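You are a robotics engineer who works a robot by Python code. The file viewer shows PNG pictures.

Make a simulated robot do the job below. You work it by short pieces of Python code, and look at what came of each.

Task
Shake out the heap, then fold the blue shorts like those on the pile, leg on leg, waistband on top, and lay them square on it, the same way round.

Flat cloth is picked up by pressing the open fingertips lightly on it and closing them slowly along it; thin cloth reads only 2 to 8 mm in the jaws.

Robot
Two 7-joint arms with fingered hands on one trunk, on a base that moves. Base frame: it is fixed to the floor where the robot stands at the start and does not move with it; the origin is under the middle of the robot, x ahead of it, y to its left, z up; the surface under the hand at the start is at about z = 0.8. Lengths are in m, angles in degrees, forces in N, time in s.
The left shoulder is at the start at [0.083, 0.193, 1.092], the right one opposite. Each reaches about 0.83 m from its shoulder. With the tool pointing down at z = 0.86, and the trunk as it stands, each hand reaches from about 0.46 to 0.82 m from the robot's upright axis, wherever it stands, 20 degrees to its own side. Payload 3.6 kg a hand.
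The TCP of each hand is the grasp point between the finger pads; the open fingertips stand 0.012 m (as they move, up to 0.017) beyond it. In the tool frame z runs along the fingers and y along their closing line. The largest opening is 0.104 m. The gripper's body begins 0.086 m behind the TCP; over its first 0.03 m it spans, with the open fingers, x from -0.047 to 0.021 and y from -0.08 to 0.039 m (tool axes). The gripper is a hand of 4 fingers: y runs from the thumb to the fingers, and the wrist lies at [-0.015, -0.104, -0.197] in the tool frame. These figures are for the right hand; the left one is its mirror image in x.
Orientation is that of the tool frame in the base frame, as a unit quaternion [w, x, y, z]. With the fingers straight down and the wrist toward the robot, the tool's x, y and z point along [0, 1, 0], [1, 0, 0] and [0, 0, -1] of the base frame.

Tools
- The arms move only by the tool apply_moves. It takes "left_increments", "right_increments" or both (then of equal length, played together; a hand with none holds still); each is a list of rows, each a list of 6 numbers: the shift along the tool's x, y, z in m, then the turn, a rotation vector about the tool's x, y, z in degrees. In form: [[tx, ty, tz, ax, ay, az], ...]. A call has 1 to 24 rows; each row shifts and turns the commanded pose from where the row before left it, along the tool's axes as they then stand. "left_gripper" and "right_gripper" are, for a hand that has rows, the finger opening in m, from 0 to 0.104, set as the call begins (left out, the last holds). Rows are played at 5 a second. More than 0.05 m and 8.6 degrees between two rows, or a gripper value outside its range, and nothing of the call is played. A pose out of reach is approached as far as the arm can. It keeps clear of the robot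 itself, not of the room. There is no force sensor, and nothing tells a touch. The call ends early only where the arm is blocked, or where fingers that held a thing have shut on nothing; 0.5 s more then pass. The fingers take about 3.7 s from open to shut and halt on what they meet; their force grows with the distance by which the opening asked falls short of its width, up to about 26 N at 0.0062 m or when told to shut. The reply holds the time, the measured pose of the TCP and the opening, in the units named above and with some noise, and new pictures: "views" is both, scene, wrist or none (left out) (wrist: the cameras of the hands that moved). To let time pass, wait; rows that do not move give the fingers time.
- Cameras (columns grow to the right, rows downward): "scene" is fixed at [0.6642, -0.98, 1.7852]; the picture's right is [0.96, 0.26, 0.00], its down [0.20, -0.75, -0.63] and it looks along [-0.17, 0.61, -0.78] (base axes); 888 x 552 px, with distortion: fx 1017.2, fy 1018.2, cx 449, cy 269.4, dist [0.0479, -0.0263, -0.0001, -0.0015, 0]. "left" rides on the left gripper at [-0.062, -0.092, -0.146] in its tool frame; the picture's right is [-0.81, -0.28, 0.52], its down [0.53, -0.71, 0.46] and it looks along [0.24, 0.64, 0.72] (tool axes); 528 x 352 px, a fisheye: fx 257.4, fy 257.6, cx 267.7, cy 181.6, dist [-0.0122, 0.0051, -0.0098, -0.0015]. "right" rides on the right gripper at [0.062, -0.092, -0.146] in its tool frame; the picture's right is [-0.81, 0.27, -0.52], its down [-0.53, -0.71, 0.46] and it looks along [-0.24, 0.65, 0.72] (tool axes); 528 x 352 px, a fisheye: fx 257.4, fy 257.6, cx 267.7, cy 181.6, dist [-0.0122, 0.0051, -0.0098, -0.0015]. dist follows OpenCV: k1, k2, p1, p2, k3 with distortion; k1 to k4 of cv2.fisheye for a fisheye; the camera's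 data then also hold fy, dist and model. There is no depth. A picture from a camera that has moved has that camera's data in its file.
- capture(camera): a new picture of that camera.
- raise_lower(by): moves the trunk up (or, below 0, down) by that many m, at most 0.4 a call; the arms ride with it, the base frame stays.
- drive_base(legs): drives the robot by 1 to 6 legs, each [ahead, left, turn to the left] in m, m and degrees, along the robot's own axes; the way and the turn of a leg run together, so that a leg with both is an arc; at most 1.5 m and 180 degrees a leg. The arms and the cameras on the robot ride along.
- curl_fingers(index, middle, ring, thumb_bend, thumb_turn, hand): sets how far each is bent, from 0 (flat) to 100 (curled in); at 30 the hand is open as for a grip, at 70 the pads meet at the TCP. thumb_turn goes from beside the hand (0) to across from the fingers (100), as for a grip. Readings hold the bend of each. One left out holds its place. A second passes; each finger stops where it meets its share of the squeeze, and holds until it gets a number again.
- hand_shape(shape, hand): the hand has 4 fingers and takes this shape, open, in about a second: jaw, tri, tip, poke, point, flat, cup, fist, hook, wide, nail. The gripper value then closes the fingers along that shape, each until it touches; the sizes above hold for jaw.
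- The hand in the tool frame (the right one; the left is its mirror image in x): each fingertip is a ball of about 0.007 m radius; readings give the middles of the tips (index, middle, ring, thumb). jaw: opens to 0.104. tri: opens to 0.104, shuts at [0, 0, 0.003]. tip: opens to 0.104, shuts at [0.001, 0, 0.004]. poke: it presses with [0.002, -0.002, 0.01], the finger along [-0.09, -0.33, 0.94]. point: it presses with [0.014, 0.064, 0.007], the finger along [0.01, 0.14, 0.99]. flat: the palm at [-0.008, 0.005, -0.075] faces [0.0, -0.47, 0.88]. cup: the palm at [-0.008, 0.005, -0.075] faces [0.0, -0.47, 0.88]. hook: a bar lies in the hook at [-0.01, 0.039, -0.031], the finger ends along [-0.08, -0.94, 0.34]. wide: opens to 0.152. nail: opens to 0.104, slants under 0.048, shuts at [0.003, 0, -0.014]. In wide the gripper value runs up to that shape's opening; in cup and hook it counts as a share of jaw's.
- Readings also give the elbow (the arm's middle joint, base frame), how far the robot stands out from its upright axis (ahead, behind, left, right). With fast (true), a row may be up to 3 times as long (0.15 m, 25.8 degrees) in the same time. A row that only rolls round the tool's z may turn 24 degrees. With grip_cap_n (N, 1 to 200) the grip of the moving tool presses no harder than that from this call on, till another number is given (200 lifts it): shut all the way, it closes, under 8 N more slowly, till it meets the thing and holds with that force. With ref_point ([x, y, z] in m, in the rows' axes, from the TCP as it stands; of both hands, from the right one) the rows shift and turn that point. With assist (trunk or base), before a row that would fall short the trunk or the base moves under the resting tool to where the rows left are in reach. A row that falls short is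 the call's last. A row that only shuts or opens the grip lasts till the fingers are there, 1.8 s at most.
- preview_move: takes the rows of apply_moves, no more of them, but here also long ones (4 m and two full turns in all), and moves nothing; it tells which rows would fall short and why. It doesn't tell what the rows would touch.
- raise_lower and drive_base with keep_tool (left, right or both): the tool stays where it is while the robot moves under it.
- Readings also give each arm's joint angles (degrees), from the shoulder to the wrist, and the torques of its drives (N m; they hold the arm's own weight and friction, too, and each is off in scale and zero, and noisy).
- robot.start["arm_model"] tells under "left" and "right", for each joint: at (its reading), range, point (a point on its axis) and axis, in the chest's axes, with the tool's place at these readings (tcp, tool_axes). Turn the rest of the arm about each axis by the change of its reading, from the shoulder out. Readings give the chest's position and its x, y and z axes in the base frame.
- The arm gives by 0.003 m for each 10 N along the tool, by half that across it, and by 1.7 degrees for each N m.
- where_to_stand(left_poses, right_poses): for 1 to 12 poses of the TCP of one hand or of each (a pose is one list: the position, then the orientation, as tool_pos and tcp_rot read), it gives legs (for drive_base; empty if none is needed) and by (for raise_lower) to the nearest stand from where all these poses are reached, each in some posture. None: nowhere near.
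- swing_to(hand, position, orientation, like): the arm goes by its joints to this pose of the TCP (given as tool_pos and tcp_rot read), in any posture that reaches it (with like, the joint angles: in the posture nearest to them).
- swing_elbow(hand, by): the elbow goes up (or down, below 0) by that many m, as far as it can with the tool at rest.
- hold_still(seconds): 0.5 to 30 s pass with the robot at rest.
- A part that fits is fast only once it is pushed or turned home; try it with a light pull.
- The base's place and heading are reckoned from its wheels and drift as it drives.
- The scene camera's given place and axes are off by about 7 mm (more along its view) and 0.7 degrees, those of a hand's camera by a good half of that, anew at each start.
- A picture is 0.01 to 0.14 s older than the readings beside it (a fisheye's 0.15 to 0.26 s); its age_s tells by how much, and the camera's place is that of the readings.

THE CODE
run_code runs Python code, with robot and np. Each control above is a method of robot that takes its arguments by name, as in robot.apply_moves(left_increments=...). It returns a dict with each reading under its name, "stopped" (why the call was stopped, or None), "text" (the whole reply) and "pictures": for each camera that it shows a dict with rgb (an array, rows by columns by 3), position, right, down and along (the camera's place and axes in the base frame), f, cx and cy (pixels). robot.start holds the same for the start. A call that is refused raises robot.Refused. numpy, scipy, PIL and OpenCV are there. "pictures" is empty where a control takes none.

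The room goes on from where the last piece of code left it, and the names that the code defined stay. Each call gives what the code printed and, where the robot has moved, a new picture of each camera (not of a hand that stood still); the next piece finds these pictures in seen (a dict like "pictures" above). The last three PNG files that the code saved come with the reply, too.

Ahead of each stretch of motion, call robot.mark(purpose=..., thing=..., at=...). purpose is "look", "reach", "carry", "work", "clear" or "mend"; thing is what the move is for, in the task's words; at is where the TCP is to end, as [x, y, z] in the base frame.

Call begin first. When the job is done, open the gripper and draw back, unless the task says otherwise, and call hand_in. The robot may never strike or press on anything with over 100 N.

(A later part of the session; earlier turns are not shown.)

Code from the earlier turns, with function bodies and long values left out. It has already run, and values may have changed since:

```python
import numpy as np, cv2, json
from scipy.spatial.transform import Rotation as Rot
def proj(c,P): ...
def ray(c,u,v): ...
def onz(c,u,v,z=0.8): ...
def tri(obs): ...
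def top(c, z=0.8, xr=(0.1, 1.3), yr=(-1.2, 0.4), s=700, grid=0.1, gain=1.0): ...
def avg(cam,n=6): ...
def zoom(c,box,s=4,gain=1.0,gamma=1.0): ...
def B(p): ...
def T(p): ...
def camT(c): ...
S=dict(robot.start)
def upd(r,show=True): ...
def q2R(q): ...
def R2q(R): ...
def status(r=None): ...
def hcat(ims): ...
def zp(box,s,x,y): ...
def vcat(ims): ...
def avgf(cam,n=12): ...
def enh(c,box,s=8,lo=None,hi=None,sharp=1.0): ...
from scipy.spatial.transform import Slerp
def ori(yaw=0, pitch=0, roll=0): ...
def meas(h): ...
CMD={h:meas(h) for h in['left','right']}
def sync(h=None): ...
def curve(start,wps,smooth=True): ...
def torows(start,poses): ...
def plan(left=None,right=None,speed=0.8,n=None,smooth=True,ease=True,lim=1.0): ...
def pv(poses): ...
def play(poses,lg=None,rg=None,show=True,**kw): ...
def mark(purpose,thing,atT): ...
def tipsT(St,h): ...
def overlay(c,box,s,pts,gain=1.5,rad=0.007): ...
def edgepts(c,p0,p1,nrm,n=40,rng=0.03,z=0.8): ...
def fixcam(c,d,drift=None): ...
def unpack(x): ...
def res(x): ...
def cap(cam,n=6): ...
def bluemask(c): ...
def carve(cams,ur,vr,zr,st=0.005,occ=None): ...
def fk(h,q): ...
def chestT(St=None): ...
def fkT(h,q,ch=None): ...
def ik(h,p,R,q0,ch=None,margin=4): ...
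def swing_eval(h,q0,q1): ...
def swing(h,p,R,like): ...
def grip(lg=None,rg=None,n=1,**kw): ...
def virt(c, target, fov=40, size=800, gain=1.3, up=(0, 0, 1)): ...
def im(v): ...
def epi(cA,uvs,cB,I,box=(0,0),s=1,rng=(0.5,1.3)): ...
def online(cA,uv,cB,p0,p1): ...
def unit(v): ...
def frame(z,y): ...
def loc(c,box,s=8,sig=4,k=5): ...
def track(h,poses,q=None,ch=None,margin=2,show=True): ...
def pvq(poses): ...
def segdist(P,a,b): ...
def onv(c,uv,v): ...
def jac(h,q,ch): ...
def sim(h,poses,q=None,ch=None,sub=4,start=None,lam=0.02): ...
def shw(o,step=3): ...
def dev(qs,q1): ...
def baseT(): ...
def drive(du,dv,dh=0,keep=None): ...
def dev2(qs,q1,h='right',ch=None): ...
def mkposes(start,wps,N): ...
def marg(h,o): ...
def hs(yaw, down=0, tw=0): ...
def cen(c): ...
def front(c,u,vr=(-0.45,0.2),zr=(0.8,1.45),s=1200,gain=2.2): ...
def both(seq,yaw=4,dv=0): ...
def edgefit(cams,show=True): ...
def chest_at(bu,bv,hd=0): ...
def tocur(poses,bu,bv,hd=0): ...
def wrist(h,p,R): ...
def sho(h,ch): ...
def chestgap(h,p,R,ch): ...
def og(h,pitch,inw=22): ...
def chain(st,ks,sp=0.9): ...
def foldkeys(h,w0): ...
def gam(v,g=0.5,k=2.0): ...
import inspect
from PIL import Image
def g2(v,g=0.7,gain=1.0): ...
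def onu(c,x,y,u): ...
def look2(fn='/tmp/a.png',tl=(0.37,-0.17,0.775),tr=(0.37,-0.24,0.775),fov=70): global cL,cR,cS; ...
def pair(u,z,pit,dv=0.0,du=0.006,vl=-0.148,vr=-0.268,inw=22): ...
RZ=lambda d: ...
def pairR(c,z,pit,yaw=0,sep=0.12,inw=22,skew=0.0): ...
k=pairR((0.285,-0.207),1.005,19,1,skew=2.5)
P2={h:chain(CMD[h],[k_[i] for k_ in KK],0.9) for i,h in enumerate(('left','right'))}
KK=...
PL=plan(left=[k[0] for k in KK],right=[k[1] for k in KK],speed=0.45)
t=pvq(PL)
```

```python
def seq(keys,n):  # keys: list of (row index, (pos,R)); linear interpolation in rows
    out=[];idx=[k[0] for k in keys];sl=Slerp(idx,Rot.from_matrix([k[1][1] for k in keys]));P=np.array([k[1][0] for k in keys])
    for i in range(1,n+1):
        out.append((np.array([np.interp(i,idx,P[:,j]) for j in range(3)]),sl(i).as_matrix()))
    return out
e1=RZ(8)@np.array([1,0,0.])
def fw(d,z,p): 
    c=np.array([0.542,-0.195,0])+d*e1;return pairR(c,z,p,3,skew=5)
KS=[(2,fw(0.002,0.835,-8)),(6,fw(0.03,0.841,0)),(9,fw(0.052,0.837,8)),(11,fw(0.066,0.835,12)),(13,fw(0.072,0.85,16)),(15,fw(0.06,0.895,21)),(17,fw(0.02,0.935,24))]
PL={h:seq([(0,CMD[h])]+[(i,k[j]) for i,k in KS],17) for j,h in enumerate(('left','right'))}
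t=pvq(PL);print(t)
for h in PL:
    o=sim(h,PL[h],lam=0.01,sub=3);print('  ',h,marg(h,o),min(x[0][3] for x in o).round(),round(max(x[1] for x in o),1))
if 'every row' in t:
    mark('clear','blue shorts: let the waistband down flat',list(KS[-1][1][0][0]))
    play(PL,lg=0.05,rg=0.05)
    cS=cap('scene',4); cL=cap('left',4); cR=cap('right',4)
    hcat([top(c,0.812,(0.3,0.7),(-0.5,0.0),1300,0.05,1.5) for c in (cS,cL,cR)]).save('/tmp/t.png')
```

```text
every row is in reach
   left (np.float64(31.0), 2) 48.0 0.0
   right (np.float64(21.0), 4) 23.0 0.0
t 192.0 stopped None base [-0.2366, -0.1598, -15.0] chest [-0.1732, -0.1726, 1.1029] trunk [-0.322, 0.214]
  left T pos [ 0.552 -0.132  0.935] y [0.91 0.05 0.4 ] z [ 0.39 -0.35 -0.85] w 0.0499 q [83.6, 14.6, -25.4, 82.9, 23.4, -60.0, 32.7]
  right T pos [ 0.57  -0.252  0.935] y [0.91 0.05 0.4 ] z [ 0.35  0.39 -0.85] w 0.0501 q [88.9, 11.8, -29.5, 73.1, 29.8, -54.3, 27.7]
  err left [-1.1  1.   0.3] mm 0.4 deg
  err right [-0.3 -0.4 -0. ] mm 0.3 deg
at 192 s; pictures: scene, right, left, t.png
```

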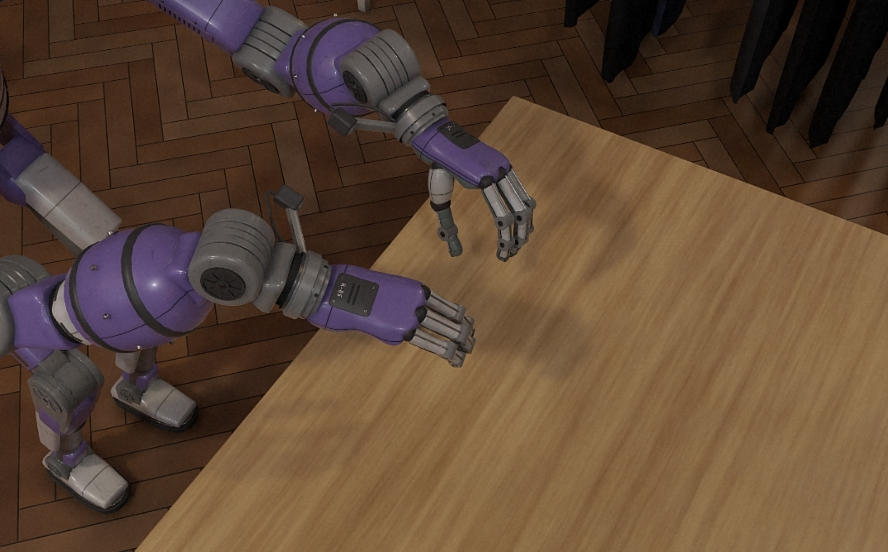

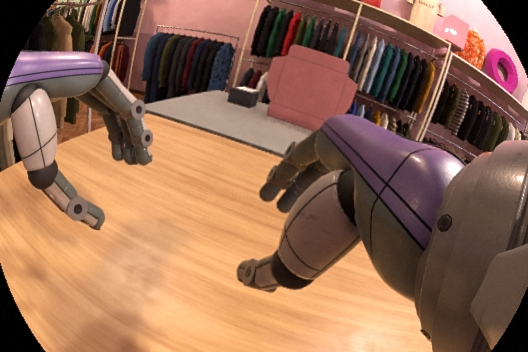

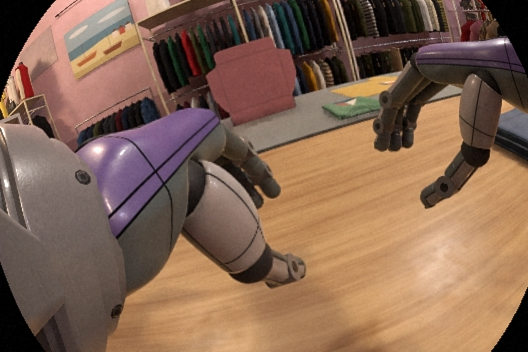

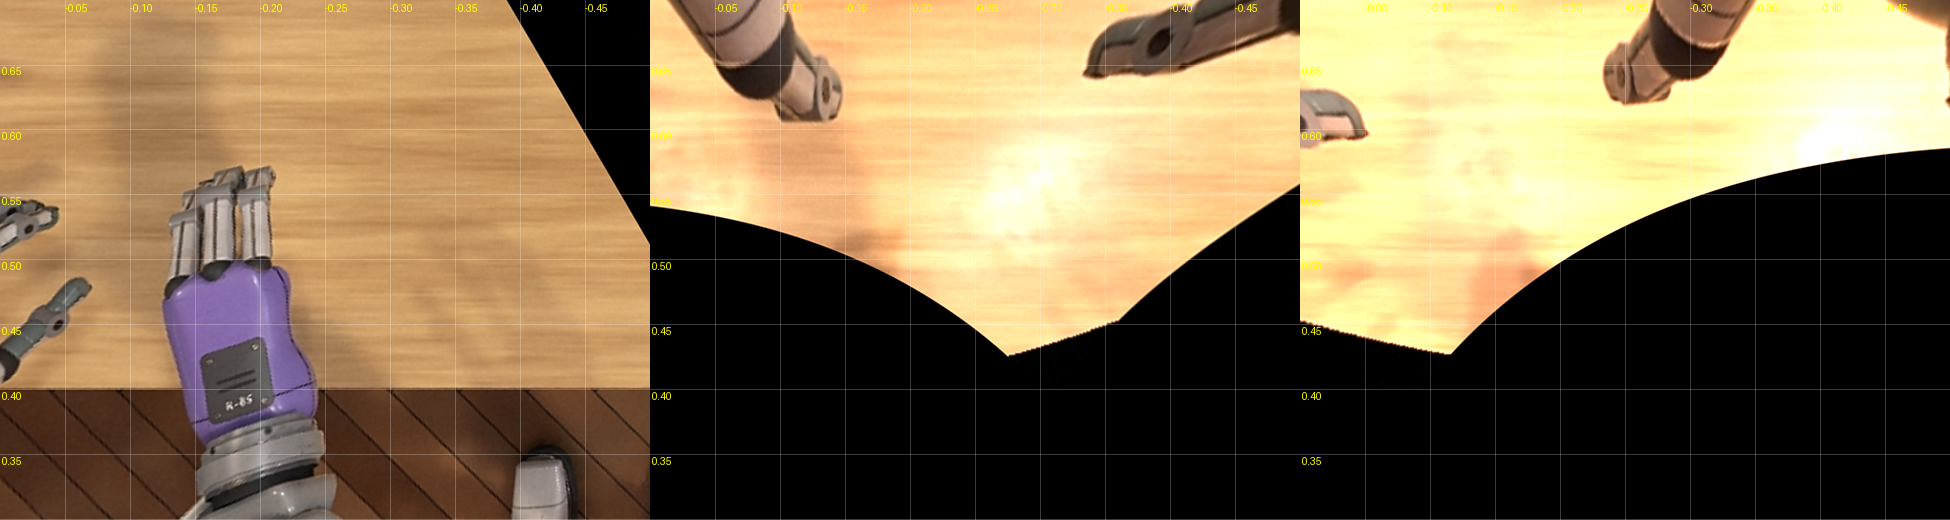

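```python
print(S['text'])
print('scene cam T',cS['position'])
def quatB(R):
    q=Rot.from_matrix(RZ(-15.2)@R).as_quat();return [q[3],q[0],q[1],q[2]]
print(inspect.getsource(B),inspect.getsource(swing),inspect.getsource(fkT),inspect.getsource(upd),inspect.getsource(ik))
for pit in (0,15,30,-15):
  for z in (0.015,0.05):
    p=np.array([0.36,-0.25,z])
    try:
        r=robot.where_to_stand(right_poses=[[float(x) for x in list(B(p))+quatB(ori(0,pit))]])
        print(pit,z,r if not isinstance(r,dict) else r.get('text'))
    except Exception as e: print(pit,z,'ERR',e)
```

```text
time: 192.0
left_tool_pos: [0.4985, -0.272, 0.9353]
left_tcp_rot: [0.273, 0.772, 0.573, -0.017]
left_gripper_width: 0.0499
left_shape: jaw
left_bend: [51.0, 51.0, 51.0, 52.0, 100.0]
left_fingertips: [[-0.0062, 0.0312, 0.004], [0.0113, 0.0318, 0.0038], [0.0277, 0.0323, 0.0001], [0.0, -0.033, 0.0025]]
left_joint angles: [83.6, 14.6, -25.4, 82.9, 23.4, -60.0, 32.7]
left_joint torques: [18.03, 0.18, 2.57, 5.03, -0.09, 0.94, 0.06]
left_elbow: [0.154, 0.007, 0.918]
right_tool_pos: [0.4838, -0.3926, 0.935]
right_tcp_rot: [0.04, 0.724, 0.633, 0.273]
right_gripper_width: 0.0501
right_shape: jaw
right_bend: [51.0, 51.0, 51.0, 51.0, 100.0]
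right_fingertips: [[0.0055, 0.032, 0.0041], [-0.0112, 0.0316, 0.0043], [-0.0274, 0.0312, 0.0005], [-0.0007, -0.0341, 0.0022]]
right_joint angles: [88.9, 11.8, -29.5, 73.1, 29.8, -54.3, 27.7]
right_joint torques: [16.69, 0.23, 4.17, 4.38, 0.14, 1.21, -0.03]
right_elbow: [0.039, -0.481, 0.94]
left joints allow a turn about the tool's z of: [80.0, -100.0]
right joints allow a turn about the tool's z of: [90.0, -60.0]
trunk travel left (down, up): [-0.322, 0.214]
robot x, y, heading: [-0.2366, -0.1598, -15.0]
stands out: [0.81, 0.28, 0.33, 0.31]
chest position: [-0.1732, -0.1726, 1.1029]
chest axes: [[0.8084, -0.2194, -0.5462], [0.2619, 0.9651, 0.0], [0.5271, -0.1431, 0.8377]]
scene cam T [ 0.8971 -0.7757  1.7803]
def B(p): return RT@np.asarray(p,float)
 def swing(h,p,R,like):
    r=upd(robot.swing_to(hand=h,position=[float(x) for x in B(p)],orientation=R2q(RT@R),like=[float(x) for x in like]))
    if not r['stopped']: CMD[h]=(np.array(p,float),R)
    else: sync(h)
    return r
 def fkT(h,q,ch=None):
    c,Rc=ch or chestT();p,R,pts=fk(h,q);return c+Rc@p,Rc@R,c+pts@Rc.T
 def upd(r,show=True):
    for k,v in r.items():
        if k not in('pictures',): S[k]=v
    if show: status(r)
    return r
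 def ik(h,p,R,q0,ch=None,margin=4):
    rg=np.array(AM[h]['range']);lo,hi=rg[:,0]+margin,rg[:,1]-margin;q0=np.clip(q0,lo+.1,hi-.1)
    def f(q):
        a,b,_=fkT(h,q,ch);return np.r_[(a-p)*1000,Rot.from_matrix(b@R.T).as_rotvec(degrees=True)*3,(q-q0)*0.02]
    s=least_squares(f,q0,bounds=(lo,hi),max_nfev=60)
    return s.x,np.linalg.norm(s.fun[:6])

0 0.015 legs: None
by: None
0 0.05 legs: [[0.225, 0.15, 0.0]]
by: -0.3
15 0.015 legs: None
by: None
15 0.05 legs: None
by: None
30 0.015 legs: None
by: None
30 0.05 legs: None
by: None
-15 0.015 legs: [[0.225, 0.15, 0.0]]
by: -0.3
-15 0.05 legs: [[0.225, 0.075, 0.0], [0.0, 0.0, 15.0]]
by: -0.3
at 192 s; pictures: scene
```

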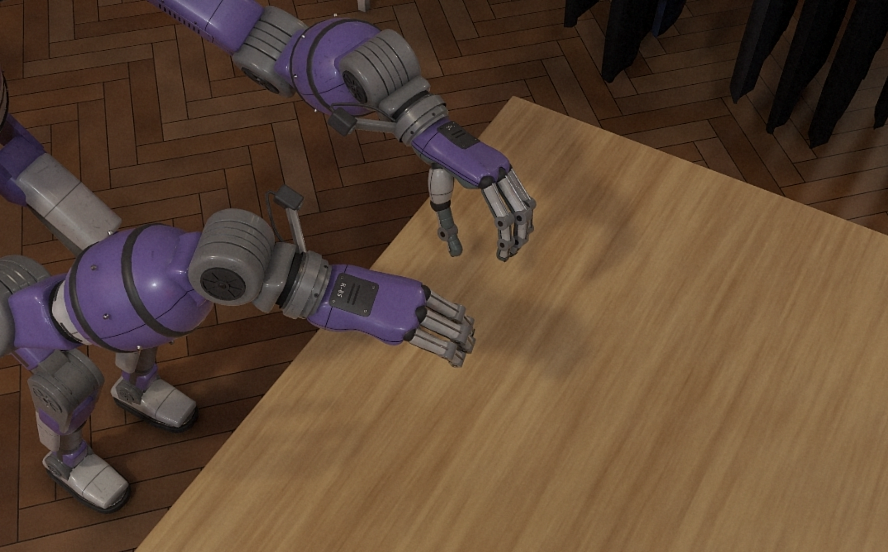

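```python
bu0,bv0=baseT()[0]
def sym(u,dv,z,pit,yaw=0,inw=0,vc=None):
    vc=bv0 if vc is None else vc
    return (np.array([u,vc+dv,z]),RZ(-yaw)@og('left',pit,inw)),(np.array([u,vc-dv,z]),RZ(yaw)@og('right',pit,inw))
KK=[sym(0.42,0.10,0.93,30,0,18),sym(0.31,0.135,0.86,36,0,14),sym(0.27,0.16,0.70,32,0,8),sym(0.23,0.17,0.52,8,0,0)]
PL=plan(left=[k[0] for k in KK],right=[k[1] for k in KK],speed=0.8)
t=pvq(PL);print(t,len(PL['left']))
for h in PL:
    o=sim(h,PL[h],lam=0.01,sub=3);print('  ',h,marg(h,o));shw(o,3)
    print(np.round([p[0] for p in PL[h]],3)[:,[0,2]].tolist())
```

```text
every row is in reach 18
   left (np.float64(4.0), 4)
0 [ 80.  16. -25.  89.  22. -61.  34.] 0.0 0.0 [0.14 0.06 0.91]
3 [ 64.  25. -23. 119.  17. -69.  39.] 0.0 0.0 [0.07 0.1  0.86]
6 [ 39.  32. -19. 139.   5. -61.  43.] 0.0 0.0 [-0.05  0.14  0.83]
9 [ 19.  32. -17. 135. -10. -45.  46.] 0.0 0.0 [-0.14  0.14  0.82]
12 [ 12.  25. -17. 121. -20. -32.  47.] 0.0 0.0 [-0.18  0.11  0.82]
15 [ 16.  23. -22. 107. -18. -36.  45.] 0.0 0.0 [-0.17  0.09  0.81]
17 [ 20.  21. -24.  97. -17. -38.  44.] 0.0 0.0 [-0.15  0.08  0.8 ]
[[0.534, 0.935], [0.496, 0.934], [0.46, 0.933], [0.426, 0.93], [0.392, 0.923], [0.357, 0.906], [0.328, 0.882], [0.308, 0.857], [0.297, 0.828], [0.288, 0.792], [0.281, 0.754], [0.274, 0.716], [0.265, 0.68], [0.257, 0.645], [0.249, 0.609], [0.241, 0.574], [0.234, 0.538], [0.23, 0.52]]
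   right (np.float64(4.0), 4)
0 [ 85.  14. -29.  81.  28. -56.  30.] 0.0 0.0 [ 0.15 -0.47  0.93]
3 [ 68.  26. -25. 114.  20. -66.  39.] 0.0 0.0 [ 0.08 -0.53  0.87]
6 [ 44.  35. -19. 137.   9. -63.  45.] 0.0 0.0 [-0.03 -0.57  0.84]
9 [ 21.  35. -16. 137.  -8. -46.  47.] 0.0 0.0 [-0.13 -0.58  0.83]
12 [ 11.  27. -16. 122. -20. -31.  49.] 0.0 0.0 [-0.18 -0.54  0.82]
15 [ 16.  25. -22. 107. -18. -36.  46.] 0.0 0.0 [-0.16 -0.53  0.81]
17 [ 20.  23. -25.  97. -16. -38.  45.] 0.0 0.0 [-0.15 -0.52  0.8 ]
[[0.552, 0.935], [0.515, 0.934], [0.48, 0.933], [0.446, 0.932], [0.412, 0.929], [0.376, 0.916], [0.342, 0.894], [0.315, 0.868], [0.301, 0.84], [0.291, 0.805], [0.283, 0.766], [0.275, 0.726], [0.267, 0.688], [0.259, 0.651], [0.25, 0.614], [0.242, 0.576], [0.234, 0.539], [0.23, 0.52]]
at 192 s; pictures: scene
```

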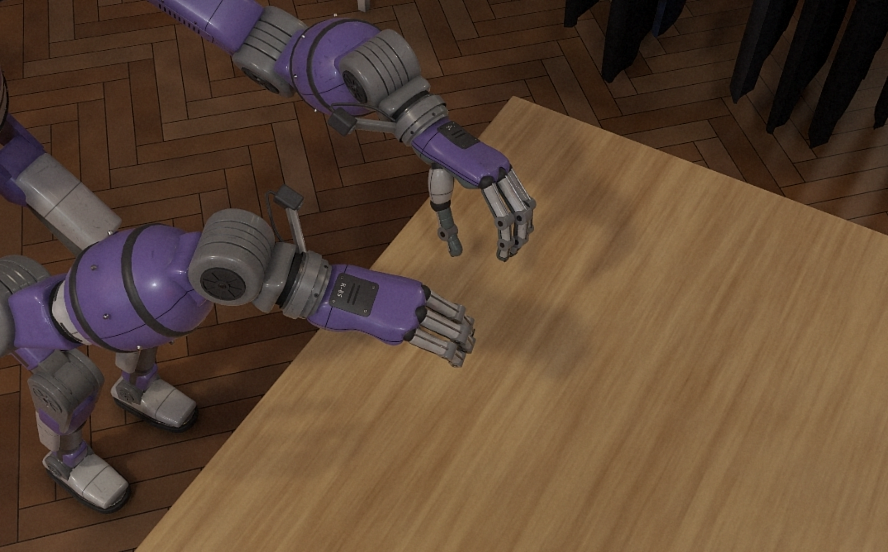

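```python
KK=[sym(0.42,0.10,0.93,30,0,18),sym(0.31,0.135,0.86,36,0,14),sym(0.27,0.16,0.70,30,0,8),sym(0.22,0.17,0.50,0,0,0)]
PL=plan(left=[k[0] for k in KK],right=[k[1] for k in KK],speed=0.85)
t=pvq(PL);print(t,len(PL['left']))
if 'every row' in t:
    mark('mend','fallen blue shorts',list(KK[-1][1][0]))
    play(PL)
    cS=cap('scene',4); cL=cap('left',6); cR=cap('right',6)
    hcat([top(c,0.01,(0.05,0.85),(-0.65,0.15),1100,0.1,1.8) for c in (cL,cR)]).save('/tmp/t.png')
```

```text
every row is in reach 17
t 195.9 stopped None base [-0.2366, -0.1598, -15.0] chest [-0.1735, -0.1726, 1.1024] trunk [-0.322, 0.214]
  left T pos [ 0.218 -0.047  0.501] y [ 1. -0.  0.] z [ 0. -0. -1.] w 0.0499 q [24.0, 24.1, -29.1, 94.5, -8.4, -44.3, 42.8]
  right T pos [ 0.219 -0.386  0.501] y [ 1. -0.  0.] z [ 0. -0. -1.] w 0.0501 q [23.6, 24.6, -28.1, 94.6, -7.8, -43.8, 42.0]
  err left [-2.2 -0.3  0.6] mm 0.2 deg
  err right [-1.   0.3  1.3] mm 0.2 deg
at 196 s; pictures: scene, right, left, t.png
```

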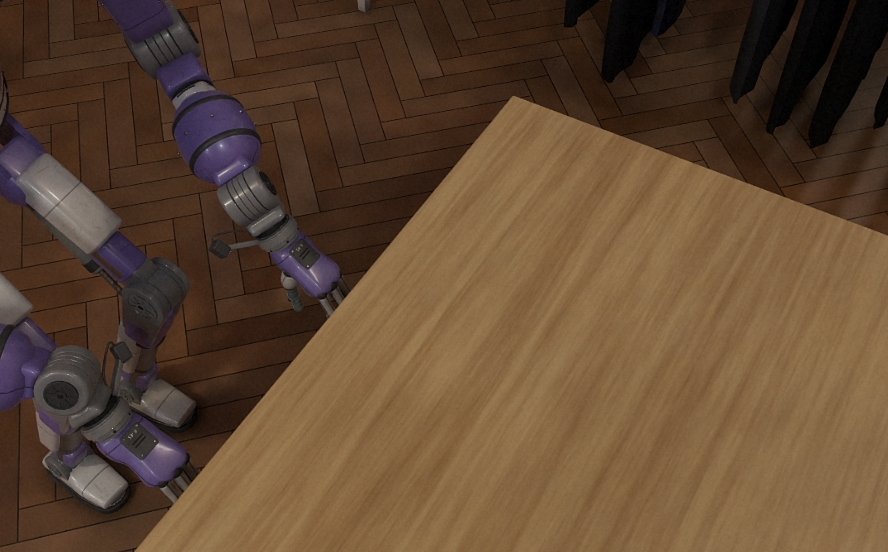

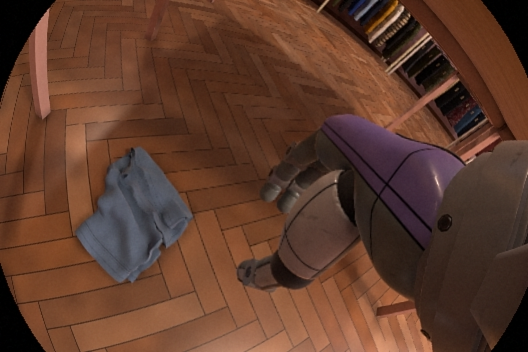

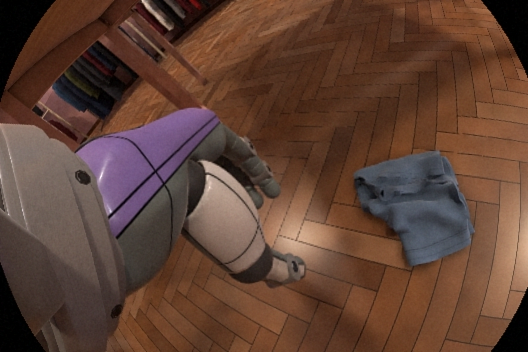

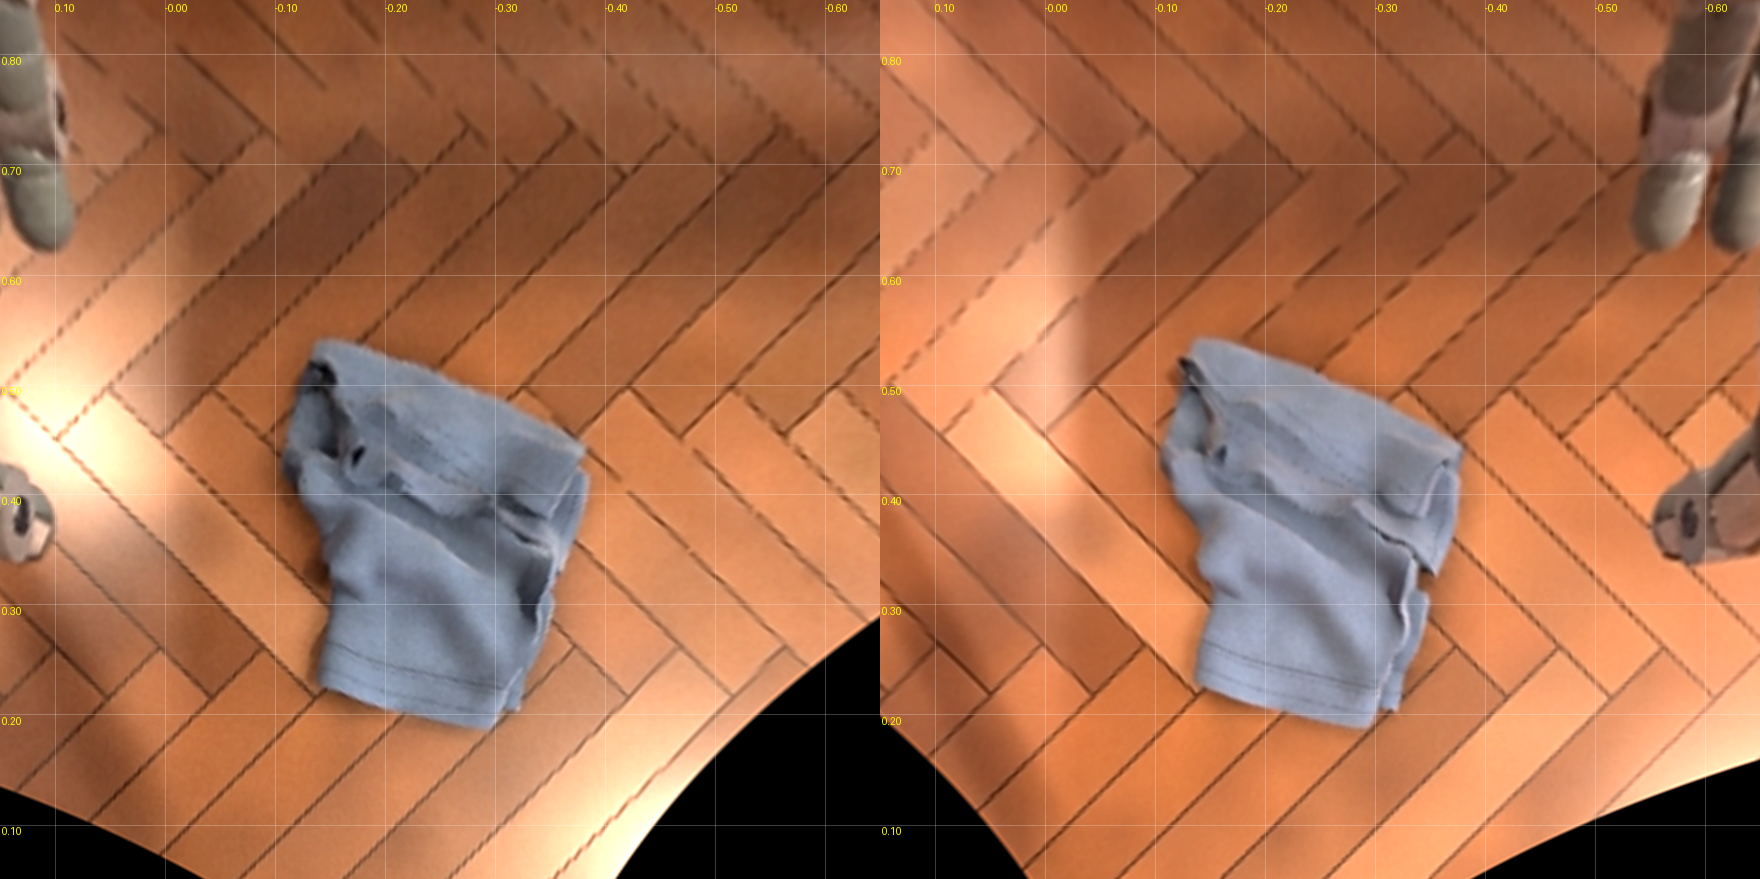

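```python
fL=virt(cL,(0.36,-0.24,0.01),fov=40,size=1000,up=(1,0,0));fR=virt(cR,(0.36,-0.24,0.01),fov=40,size=1000,up=(1,0,0))
Image.fromarray(np.hstack([g2(fL,0.9,2.0),g2(fR,0.9,1.9)])).save('/tmp/a.png')
def pose7(p,R): return [float(x) for x in list(B(p))+quatB(R)]
for pit in (10,0,-10,-20,-30):
  for inw in (0,12,22):
    pl,pr=pairR((0.215,-0.22),0.014,pit,-12,sep=0.115,inw=inw)
    try:
        r=robot.where_to_stand(left_poses=[pose7(*pl)],right_poses=[pose7(*pr)])
        print(pit,inw,r.get('text').replace('\n',' '))
    except Exception as e: print(pit,inw,'ERR',e)
```

```text
10 0 legs: None by: None
10 12 legs: None by: None
10 22 legs: None by: None
0 0 legs: None by: None
0 12 legs: None by: None
0 22 legs: None by: None
-10 0 legs: None by: None
-10 12 legs: None by: None
-10 22 legs: None by: None
-20 0 legs: None by: None
-20 12 legs: None by: None
-20 22 legs: None by: None
-30 0 legs: None by: None
-30 12 legs: None by: None
-30 22 legs: None by: None
at 196 s; pictures: scene, a.png
```

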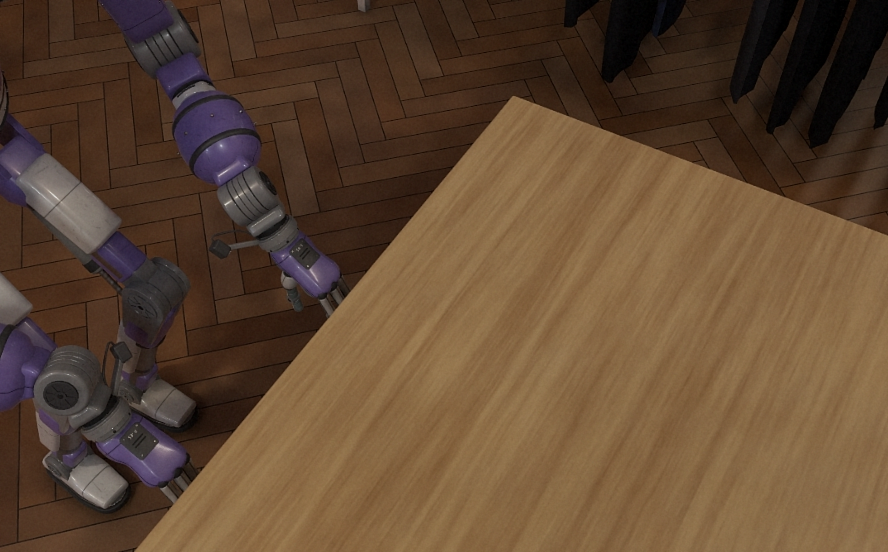

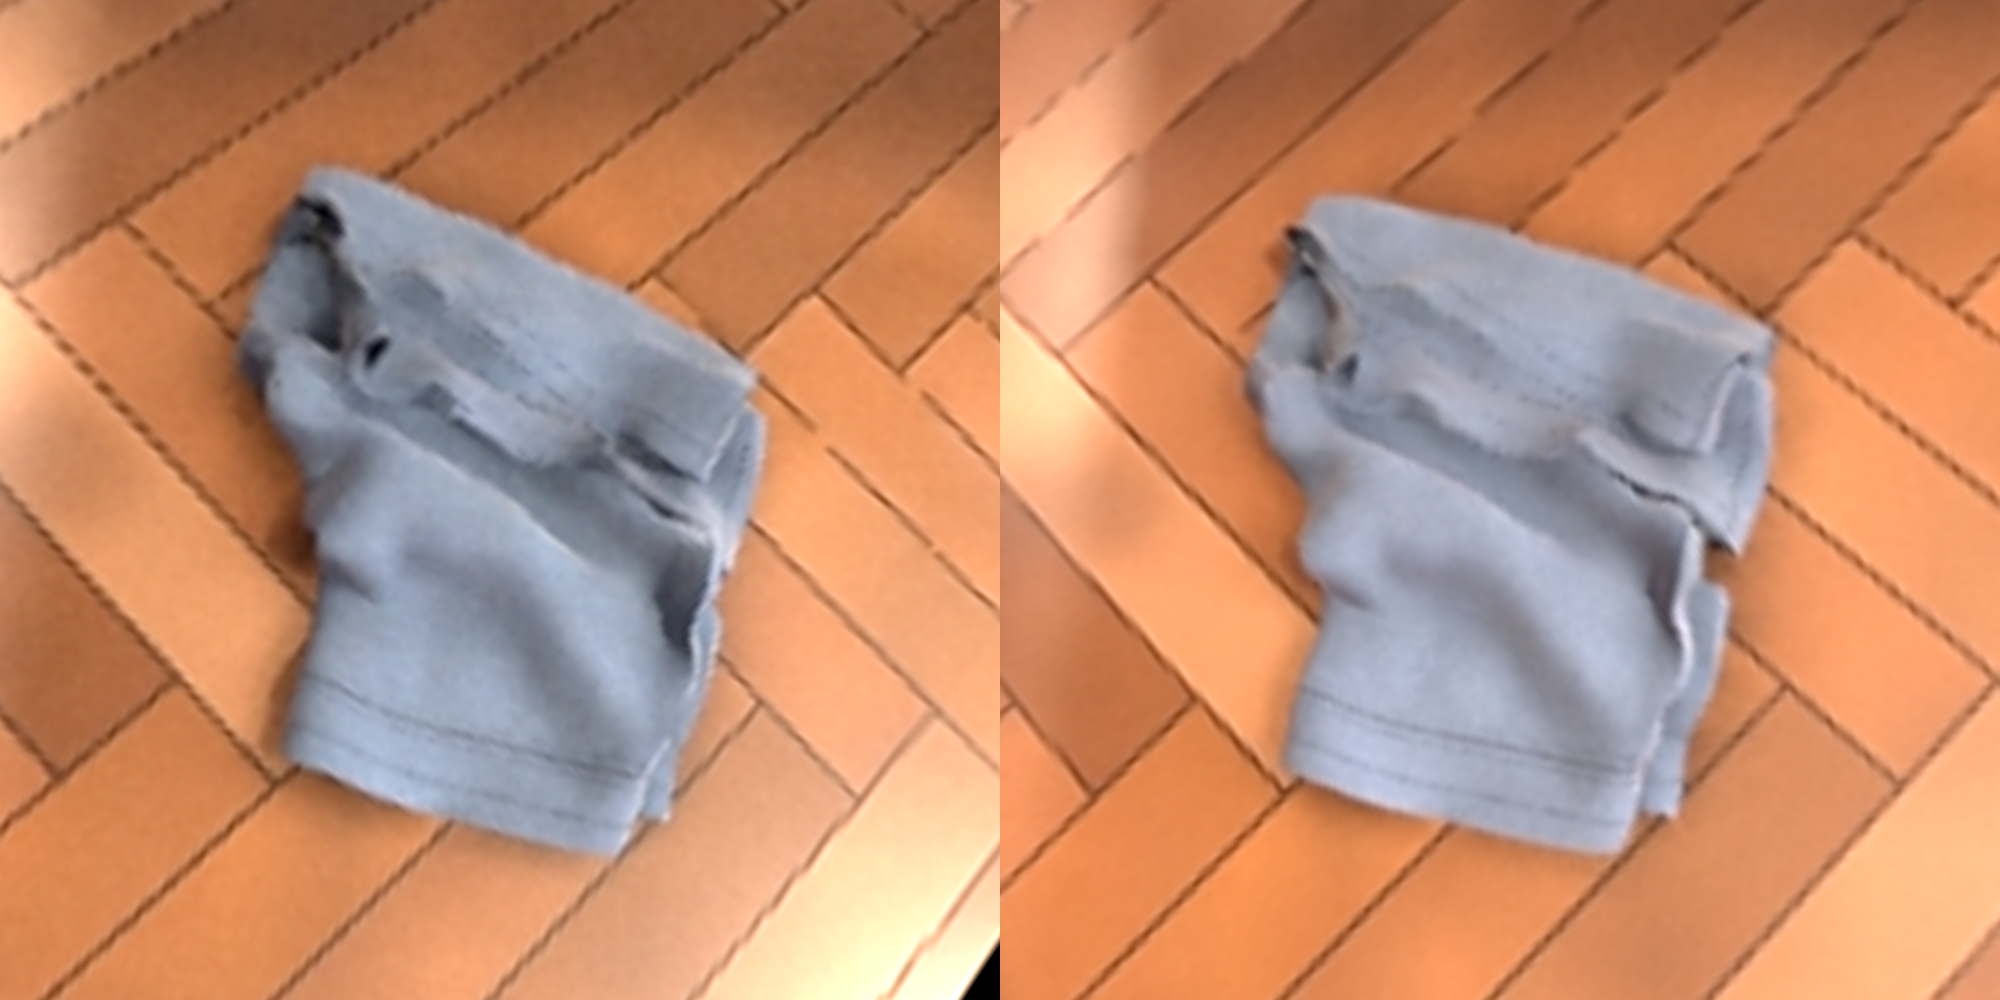

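```python
mark('mend','fallen blue shorts',[0.22,-0.386,0.28])
r=upd(robot.raise_lower(by=-0.22));sync()
print(S['stands out'],S['chest axes'],S['trunk travel left (down, up)'])
cS=cap('scene',4); cL=cap('left',6); cR=cap('right',6)
```

```text
t 199.1 stopped None base [-0.2366, -0.1598, -15.0] chest [-0.1169, -0.1879, 0.8774] trunk [-0.102, 0.434]
  left T pos [ 0.218 -0.047  0.281] y [ 1.    0.   -0.01] z [-0.01 -0.   -1.  ] w 0.0499 q [20.6, 11.8, -12.7, 103.3, -8.1, -41.8, 22.7]
  right T pos [ 0.219 -0.387  0.282] y [ 1. -0. -0.] z [-0.  0. -1.] w 0.0501 q [20.6, 13.6, -12.5, 103.4, -6.8, -41.5, 23.1]
[0.47, 0.3, 0.31, 0.32] [[0.6826, -0.1853, -0.7069], [0.2619, 0.9651, 0.0], [0.6822, -0.1852, 0.7073]] [-0.102, 0.434]
at 199 s; pictures: scene, right, left
```

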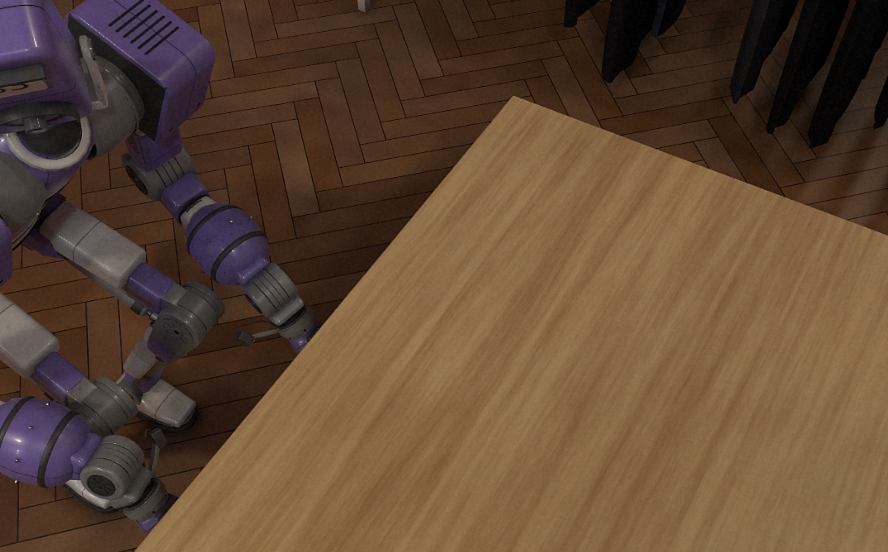

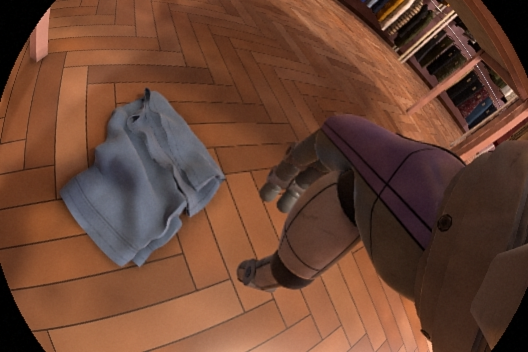

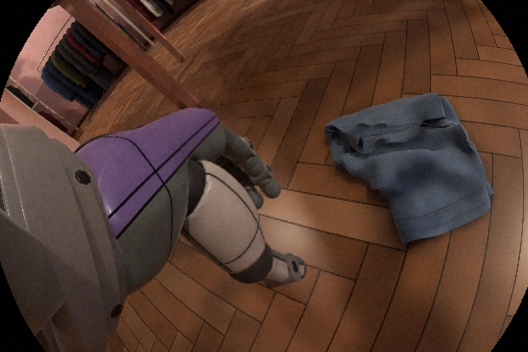

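```python
mark('mend','fallen blue shorts',[0.22,-0.386,0.18])
r=upd(robot.raise_lower(by=-0.10));sync()
print(S['stands out'],S['chest axes'],S['trunk travel left (down, up)'])
cS=cap('scene',4); cL=cap('left',8); cR=cap('right',8)
fL=virt(cL,(0.30,-0.23,0.01),fov=65,size=1000,up=(1,0,0));fR=virt(cR,(0.30,-0.23,0.01),fov=65,size=1000,up=(1,0,0))
Image.fromarray(np.hstack([g2(fL,0.9,2.4),g2(fR,0.9,2.0)])).save('/tmp/a.png')
hcat([top(c,0.01,(0.12,0.6),(-0.45,-0.05),2000,0.05,2.2) for c in (cL,cR)]).save('/tmp/t.png')
for h in ('left','right'):
    p,R,pts=fkT(h,S[h+'_joint angles']);print(h,np.round(pts,3))
```

```text
t 200.9 stopped None base [-0.2366, -0.1598, -15.0] chest [-0.0941, -0.1941, 0.7899] trunk [-0.002, 0.534]
  left T pos [ 0.218 -0.047  0.181] y [ 1.    0.   -0.01] z [-0.01 -0.   -1.  ] w 0.0499 q [20.4, 13.6, -14.5, 102.6, -11.4, -38.6, 27.7]
  right T pos [ 0.219 -0.386  0.181] y [ 1. -0. -0.] z [-0.  0. -1.] w 0.0501 q [19.7, 12.8, -11.9, 102.6, -8.8, -37.6, 23.7]
[0.47, 0.29, 0.32, 0.32] [[0.6508, -0.1766, -0.7384], [0.2619, 0.9651, 0.0], [0.7126, -0.1934, 0.6744]] [-0.002, 0.534]
left [[-0.026 -0.087  0.775]
 [-0.026 -0.019  0.775]
 [-0.068  0.003  0.694]
 [-0.141  0.047  0.491]
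 [-0.064  0.025  0.436]
 [ 0.114 -0.031  0.378]
 [ 0.147 -0.031  0.334]]
right [[-0.026 -0.337  0.775]
 [-0.026 -0.405  0.775]
 [-0.069 -0.425  0.694]
 [-0.144 -0.468  0.492]
 [-0.067 -0.45   0.437]
 [ 0.114 -0.402  0.378]
 [ 0.147 -0.402  0.334]]
at 201 s; pictures: scene, right, left, a.png, t.png
```

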